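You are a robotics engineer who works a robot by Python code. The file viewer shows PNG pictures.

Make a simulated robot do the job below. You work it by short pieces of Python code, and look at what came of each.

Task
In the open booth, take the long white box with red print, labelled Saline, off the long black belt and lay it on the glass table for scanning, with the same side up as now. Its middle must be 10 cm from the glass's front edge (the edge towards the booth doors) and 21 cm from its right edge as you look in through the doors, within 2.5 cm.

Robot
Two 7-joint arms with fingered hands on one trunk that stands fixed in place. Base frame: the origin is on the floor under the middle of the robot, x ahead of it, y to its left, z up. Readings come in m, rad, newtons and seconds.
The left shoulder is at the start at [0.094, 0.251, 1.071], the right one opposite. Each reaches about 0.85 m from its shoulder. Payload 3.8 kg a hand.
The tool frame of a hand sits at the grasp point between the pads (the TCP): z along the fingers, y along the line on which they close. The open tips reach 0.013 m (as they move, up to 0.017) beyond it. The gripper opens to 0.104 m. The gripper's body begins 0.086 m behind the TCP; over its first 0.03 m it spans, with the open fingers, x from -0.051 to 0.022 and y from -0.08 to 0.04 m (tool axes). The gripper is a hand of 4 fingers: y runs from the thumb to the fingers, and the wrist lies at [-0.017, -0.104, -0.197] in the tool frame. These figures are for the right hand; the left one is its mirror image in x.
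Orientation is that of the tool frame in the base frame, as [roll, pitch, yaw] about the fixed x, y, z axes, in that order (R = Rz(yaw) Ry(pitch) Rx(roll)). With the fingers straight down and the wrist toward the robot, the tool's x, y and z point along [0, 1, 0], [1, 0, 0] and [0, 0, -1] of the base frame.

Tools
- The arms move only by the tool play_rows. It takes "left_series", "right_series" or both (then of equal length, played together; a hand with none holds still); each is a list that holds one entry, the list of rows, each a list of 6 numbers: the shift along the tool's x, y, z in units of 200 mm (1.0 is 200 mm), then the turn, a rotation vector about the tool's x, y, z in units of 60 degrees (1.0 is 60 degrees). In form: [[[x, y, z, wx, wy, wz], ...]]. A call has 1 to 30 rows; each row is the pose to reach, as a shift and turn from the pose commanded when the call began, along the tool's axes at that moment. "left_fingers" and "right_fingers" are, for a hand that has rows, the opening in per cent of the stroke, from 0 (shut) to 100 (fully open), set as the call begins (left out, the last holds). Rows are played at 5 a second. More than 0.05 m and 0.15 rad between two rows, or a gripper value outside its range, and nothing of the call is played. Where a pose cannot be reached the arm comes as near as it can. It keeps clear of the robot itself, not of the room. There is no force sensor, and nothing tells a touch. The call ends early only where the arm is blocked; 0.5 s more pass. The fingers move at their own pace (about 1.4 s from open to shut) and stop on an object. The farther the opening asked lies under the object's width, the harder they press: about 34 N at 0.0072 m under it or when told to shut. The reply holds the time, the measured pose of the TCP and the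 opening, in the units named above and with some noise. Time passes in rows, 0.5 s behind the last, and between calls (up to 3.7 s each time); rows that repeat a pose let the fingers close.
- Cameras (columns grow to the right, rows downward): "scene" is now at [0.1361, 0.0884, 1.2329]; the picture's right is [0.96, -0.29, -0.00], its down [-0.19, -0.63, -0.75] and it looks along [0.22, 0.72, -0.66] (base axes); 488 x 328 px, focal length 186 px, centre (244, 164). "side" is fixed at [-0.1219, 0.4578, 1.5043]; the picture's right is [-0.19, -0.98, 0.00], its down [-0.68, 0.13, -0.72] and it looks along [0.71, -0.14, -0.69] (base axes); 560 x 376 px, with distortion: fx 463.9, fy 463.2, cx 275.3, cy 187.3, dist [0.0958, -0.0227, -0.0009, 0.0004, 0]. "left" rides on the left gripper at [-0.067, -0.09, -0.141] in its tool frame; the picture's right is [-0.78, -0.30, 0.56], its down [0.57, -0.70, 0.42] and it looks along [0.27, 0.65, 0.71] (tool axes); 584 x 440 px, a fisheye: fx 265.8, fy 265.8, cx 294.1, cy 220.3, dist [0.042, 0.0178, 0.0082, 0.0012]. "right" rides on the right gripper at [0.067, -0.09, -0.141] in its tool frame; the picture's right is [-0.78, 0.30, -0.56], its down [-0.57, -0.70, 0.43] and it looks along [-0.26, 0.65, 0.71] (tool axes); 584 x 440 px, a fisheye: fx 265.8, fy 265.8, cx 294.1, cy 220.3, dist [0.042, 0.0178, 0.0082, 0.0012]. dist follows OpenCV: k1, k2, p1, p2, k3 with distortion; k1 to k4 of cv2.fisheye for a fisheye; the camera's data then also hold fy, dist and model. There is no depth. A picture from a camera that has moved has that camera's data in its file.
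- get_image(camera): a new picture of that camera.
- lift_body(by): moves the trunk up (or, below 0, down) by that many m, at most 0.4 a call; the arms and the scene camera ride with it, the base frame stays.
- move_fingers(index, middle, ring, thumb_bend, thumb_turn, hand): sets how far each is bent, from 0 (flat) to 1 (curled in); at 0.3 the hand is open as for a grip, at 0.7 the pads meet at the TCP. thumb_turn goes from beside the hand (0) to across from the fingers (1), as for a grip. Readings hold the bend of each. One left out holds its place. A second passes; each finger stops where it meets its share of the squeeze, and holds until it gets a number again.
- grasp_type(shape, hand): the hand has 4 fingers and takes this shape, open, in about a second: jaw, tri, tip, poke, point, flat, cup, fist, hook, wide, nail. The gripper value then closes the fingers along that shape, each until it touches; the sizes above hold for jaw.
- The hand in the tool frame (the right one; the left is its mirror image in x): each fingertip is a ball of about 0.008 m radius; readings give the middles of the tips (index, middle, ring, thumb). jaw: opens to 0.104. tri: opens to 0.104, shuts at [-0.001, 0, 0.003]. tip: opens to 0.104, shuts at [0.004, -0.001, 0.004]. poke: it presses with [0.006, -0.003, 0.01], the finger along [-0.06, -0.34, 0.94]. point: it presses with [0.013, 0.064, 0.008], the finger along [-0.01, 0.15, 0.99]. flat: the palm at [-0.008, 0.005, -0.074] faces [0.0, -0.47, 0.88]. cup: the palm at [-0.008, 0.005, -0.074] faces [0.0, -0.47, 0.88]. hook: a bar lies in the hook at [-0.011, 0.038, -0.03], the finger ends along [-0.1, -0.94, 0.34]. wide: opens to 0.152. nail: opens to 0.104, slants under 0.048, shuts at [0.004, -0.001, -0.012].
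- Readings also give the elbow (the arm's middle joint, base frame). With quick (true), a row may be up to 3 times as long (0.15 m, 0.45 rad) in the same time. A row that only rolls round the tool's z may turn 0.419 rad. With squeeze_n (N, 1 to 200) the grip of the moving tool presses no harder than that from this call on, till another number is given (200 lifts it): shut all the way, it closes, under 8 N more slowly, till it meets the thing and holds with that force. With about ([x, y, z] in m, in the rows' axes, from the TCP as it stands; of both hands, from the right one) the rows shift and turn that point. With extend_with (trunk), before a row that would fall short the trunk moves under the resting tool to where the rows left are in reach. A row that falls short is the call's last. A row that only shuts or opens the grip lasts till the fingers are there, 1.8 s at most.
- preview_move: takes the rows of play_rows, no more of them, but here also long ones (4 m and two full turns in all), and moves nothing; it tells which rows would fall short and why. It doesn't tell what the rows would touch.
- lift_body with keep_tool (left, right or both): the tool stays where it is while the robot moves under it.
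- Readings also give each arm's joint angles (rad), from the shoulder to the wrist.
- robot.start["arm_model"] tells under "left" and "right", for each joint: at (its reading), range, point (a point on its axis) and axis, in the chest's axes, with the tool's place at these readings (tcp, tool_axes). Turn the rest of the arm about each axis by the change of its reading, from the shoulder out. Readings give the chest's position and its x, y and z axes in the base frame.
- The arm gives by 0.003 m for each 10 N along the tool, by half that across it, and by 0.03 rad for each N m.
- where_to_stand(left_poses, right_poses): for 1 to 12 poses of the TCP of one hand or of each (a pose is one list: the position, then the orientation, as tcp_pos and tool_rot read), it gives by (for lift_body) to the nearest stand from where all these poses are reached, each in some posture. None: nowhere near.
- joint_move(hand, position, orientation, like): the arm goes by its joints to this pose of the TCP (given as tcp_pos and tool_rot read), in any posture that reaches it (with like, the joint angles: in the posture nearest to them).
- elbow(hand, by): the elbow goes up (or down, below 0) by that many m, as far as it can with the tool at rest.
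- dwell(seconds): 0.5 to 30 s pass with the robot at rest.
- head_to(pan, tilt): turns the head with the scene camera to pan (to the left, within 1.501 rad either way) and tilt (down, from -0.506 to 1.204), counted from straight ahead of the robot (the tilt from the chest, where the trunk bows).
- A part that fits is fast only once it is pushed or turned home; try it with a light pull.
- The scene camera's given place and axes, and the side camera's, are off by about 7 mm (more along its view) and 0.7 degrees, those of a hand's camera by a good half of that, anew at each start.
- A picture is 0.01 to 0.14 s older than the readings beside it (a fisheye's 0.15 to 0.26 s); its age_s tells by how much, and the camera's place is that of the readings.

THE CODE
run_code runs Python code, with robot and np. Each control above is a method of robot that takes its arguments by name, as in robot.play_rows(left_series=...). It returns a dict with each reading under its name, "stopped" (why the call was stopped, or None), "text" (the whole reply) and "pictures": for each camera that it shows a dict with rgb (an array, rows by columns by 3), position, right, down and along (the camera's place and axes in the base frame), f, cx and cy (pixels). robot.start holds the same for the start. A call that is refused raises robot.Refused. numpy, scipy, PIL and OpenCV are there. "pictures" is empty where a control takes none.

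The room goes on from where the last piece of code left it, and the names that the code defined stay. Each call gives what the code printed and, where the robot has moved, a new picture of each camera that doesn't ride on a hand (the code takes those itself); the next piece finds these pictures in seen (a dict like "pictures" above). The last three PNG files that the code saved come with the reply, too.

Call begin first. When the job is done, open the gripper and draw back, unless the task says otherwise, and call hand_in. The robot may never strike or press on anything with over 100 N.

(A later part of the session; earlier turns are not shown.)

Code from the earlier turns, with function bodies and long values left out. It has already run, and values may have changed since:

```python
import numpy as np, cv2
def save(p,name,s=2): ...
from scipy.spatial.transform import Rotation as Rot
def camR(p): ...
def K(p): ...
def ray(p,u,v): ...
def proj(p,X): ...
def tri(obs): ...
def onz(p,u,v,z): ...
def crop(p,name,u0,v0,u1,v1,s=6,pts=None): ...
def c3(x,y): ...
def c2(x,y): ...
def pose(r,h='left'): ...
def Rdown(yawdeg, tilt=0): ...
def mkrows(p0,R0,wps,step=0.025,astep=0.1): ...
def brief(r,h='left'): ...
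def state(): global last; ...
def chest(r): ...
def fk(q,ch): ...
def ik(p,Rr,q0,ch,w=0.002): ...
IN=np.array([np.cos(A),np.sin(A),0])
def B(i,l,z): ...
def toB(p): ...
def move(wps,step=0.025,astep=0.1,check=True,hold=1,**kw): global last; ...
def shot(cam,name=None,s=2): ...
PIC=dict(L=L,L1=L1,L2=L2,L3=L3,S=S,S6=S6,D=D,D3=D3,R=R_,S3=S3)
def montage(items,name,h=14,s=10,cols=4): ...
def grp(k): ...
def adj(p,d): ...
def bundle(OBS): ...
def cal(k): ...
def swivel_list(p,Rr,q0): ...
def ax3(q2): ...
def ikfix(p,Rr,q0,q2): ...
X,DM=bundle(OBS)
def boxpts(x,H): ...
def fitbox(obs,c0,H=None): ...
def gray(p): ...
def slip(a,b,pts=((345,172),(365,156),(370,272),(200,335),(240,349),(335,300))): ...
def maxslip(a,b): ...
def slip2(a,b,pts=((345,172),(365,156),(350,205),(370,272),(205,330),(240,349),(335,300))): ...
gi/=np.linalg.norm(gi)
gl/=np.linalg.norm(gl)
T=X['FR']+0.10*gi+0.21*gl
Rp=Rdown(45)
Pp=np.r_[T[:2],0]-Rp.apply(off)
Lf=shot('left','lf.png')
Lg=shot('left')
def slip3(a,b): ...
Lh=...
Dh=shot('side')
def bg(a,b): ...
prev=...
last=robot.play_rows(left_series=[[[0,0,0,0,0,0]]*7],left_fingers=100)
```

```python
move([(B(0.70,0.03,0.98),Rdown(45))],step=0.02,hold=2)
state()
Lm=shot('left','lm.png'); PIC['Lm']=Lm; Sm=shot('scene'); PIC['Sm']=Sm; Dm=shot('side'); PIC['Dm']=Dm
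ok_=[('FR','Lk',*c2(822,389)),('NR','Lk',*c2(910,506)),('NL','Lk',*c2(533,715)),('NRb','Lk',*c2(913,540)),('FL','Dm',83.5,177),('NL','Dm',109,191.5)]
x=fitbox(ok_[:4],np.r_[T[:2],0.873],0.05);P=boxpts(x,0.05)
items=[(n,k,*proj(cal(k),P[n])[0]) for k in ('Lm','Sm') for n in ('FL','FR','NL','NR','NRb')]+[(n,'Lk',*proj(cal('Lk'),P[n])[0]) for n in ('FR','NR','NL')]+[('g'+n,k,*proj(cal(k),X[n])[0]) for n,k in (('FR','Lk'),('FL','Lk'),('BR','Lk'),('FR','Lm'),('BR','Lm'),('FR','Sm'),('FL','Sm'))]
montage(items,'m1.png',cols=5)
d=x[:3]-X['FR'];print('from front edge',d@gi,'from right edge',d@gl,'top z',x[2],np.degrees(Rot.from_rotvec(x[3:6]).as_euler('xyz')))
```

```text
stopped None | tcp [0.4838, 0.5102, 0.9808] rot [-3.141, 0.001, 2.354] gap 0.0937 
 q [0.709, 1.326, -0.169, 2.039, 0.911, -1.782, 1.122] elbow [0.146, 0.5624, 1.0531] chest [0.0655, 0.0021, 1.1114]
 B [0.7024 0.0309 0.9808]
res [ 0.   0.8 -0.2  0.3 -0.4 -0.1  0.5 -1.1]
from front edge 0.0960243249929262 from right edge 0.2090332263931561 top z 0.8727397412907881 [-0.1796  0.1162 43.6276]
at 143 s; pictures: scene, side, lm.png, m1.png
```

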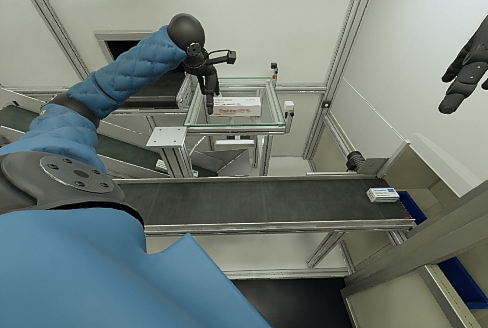

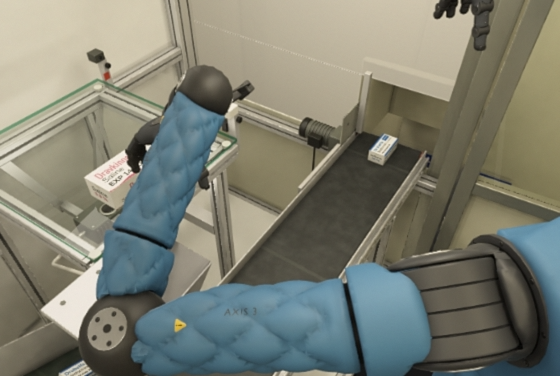

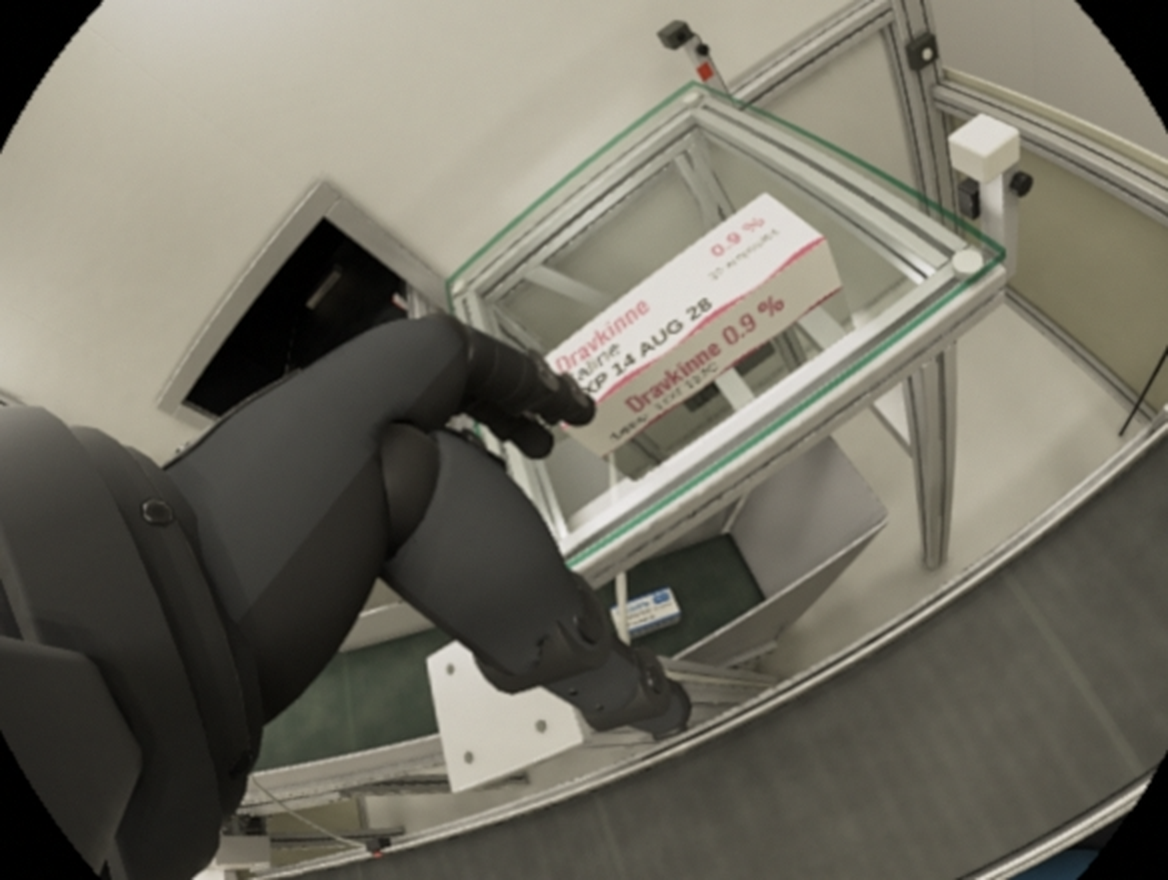

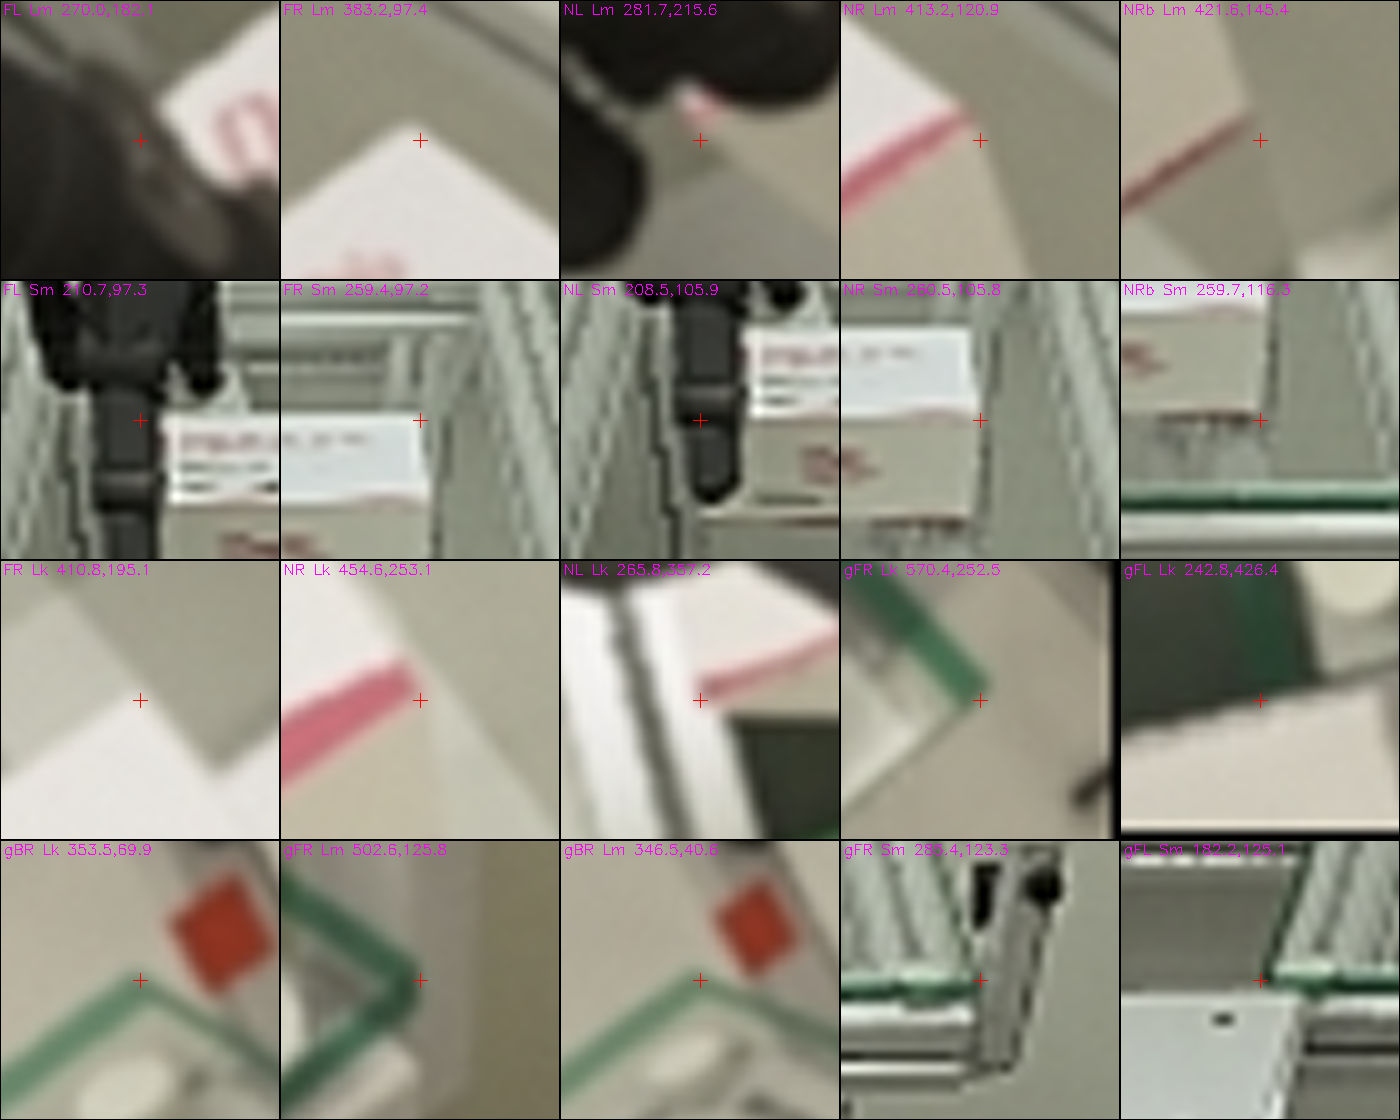

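```python
move([(B(0.66,0.06,1.01),Rdown(40))],step=0.02,hold=2,left_fingers=100)
last=robot.dwell(seconds=2)
Sn=shot('scene','sn.png',3); Ln=shot('left','ln.png')
```

```text
stopped None | tcp [0.432, 0.5017, 1.0098] rot [3.141, -0.003, 2.27] gap 0.0937 
 q [0.281, 1.34, 0.384, 2.187, 1.018, -1.857, 1.038] elbow [0.1134, 0.5646, 1.0558] chest [0.0638, 0.0023, 1.114]
 B [0.6593 0.0608 1.0098]
at 150 s; pictures: scene, side, sn.png, ln.png
```

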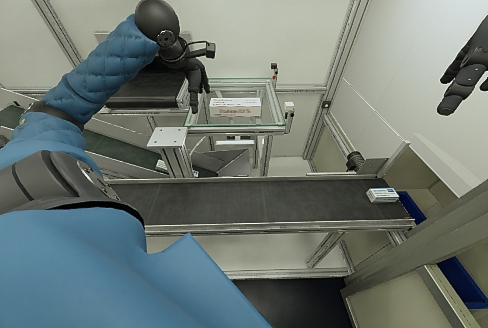

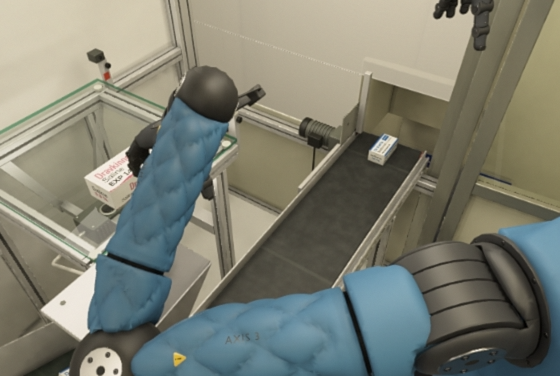

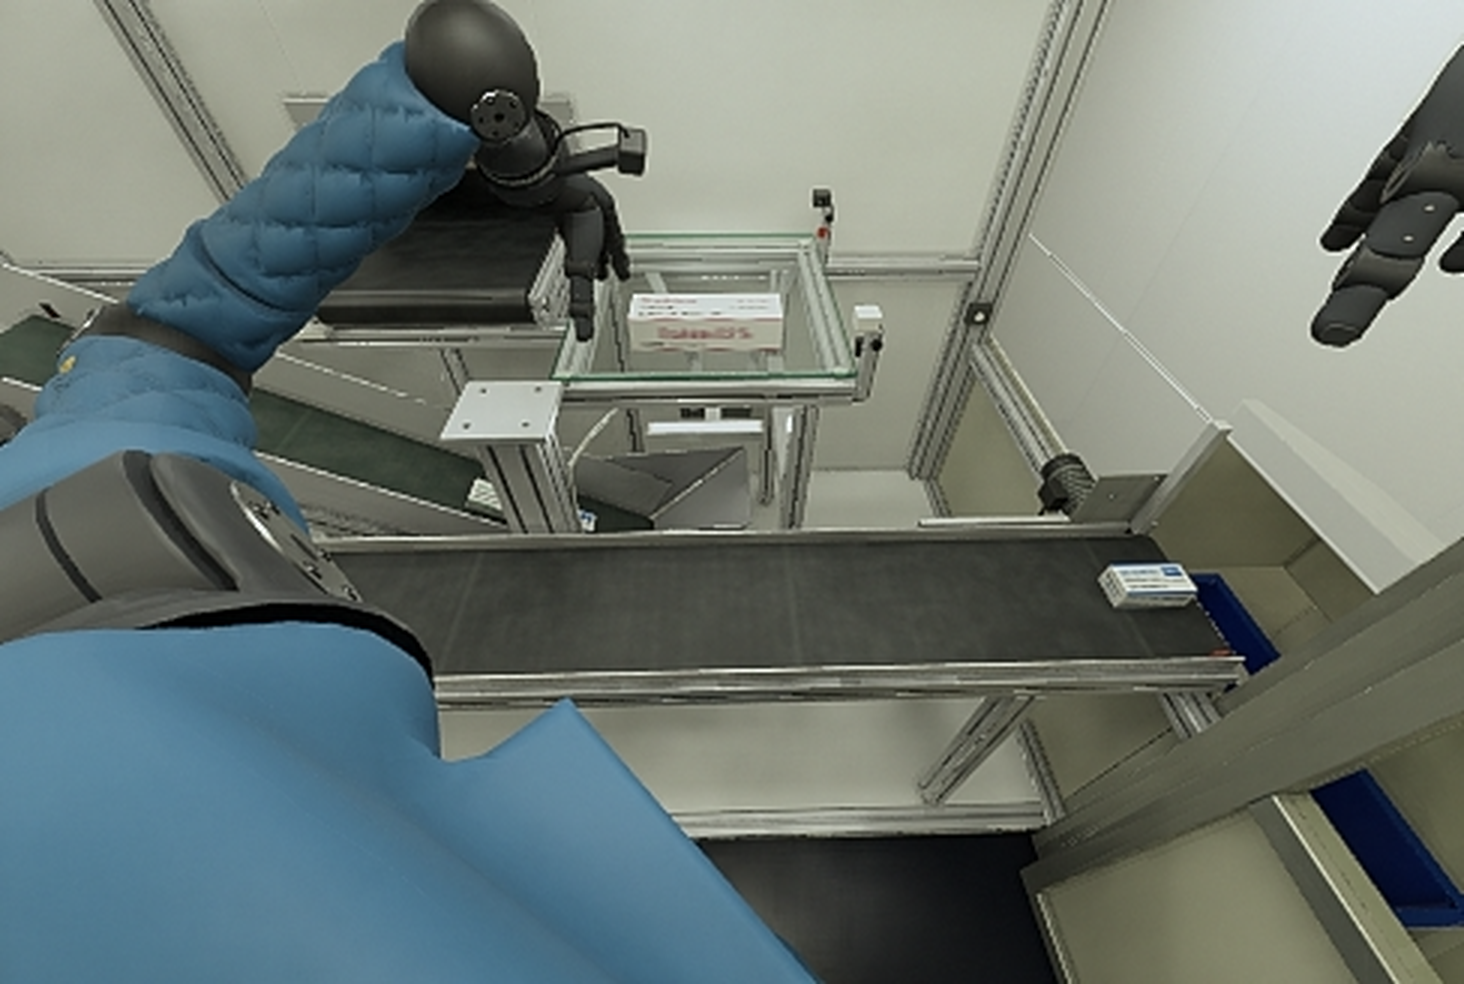

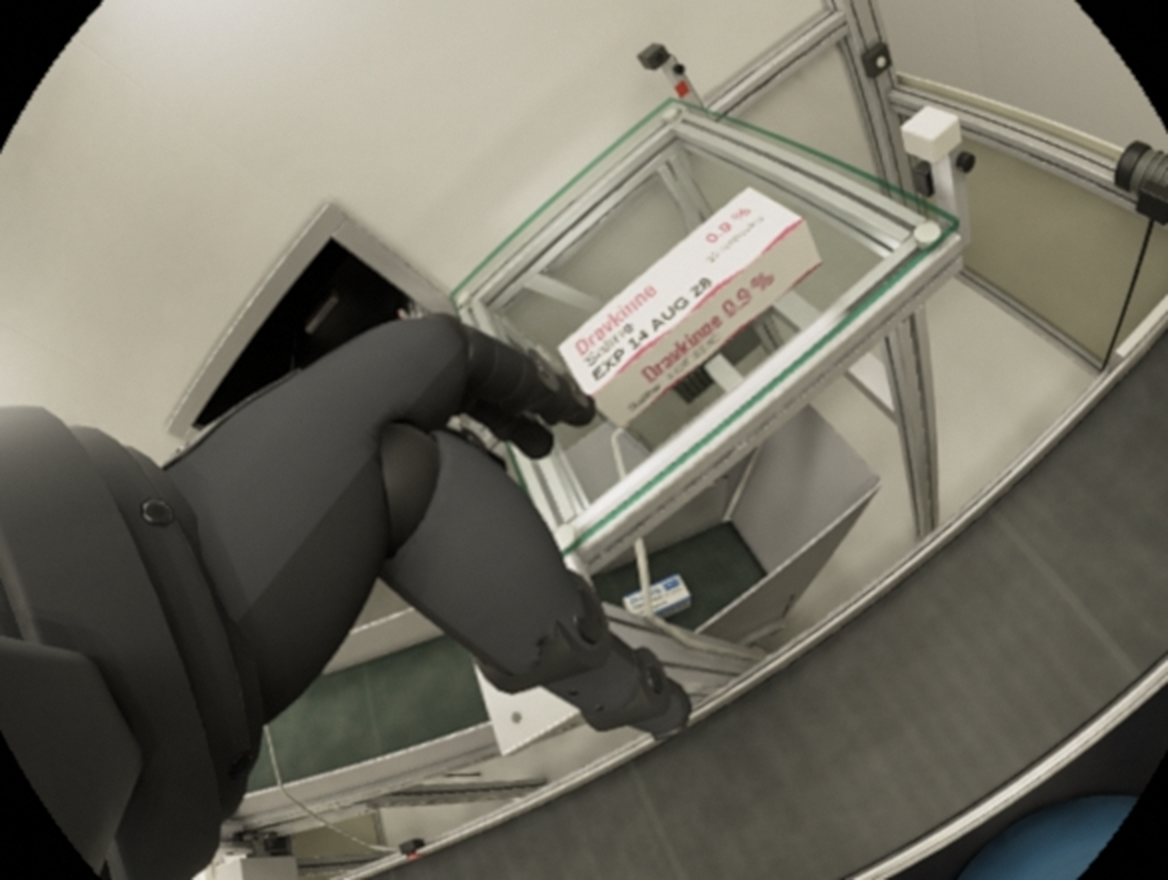

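Request:
hand_in()

```text
Handed in.
```

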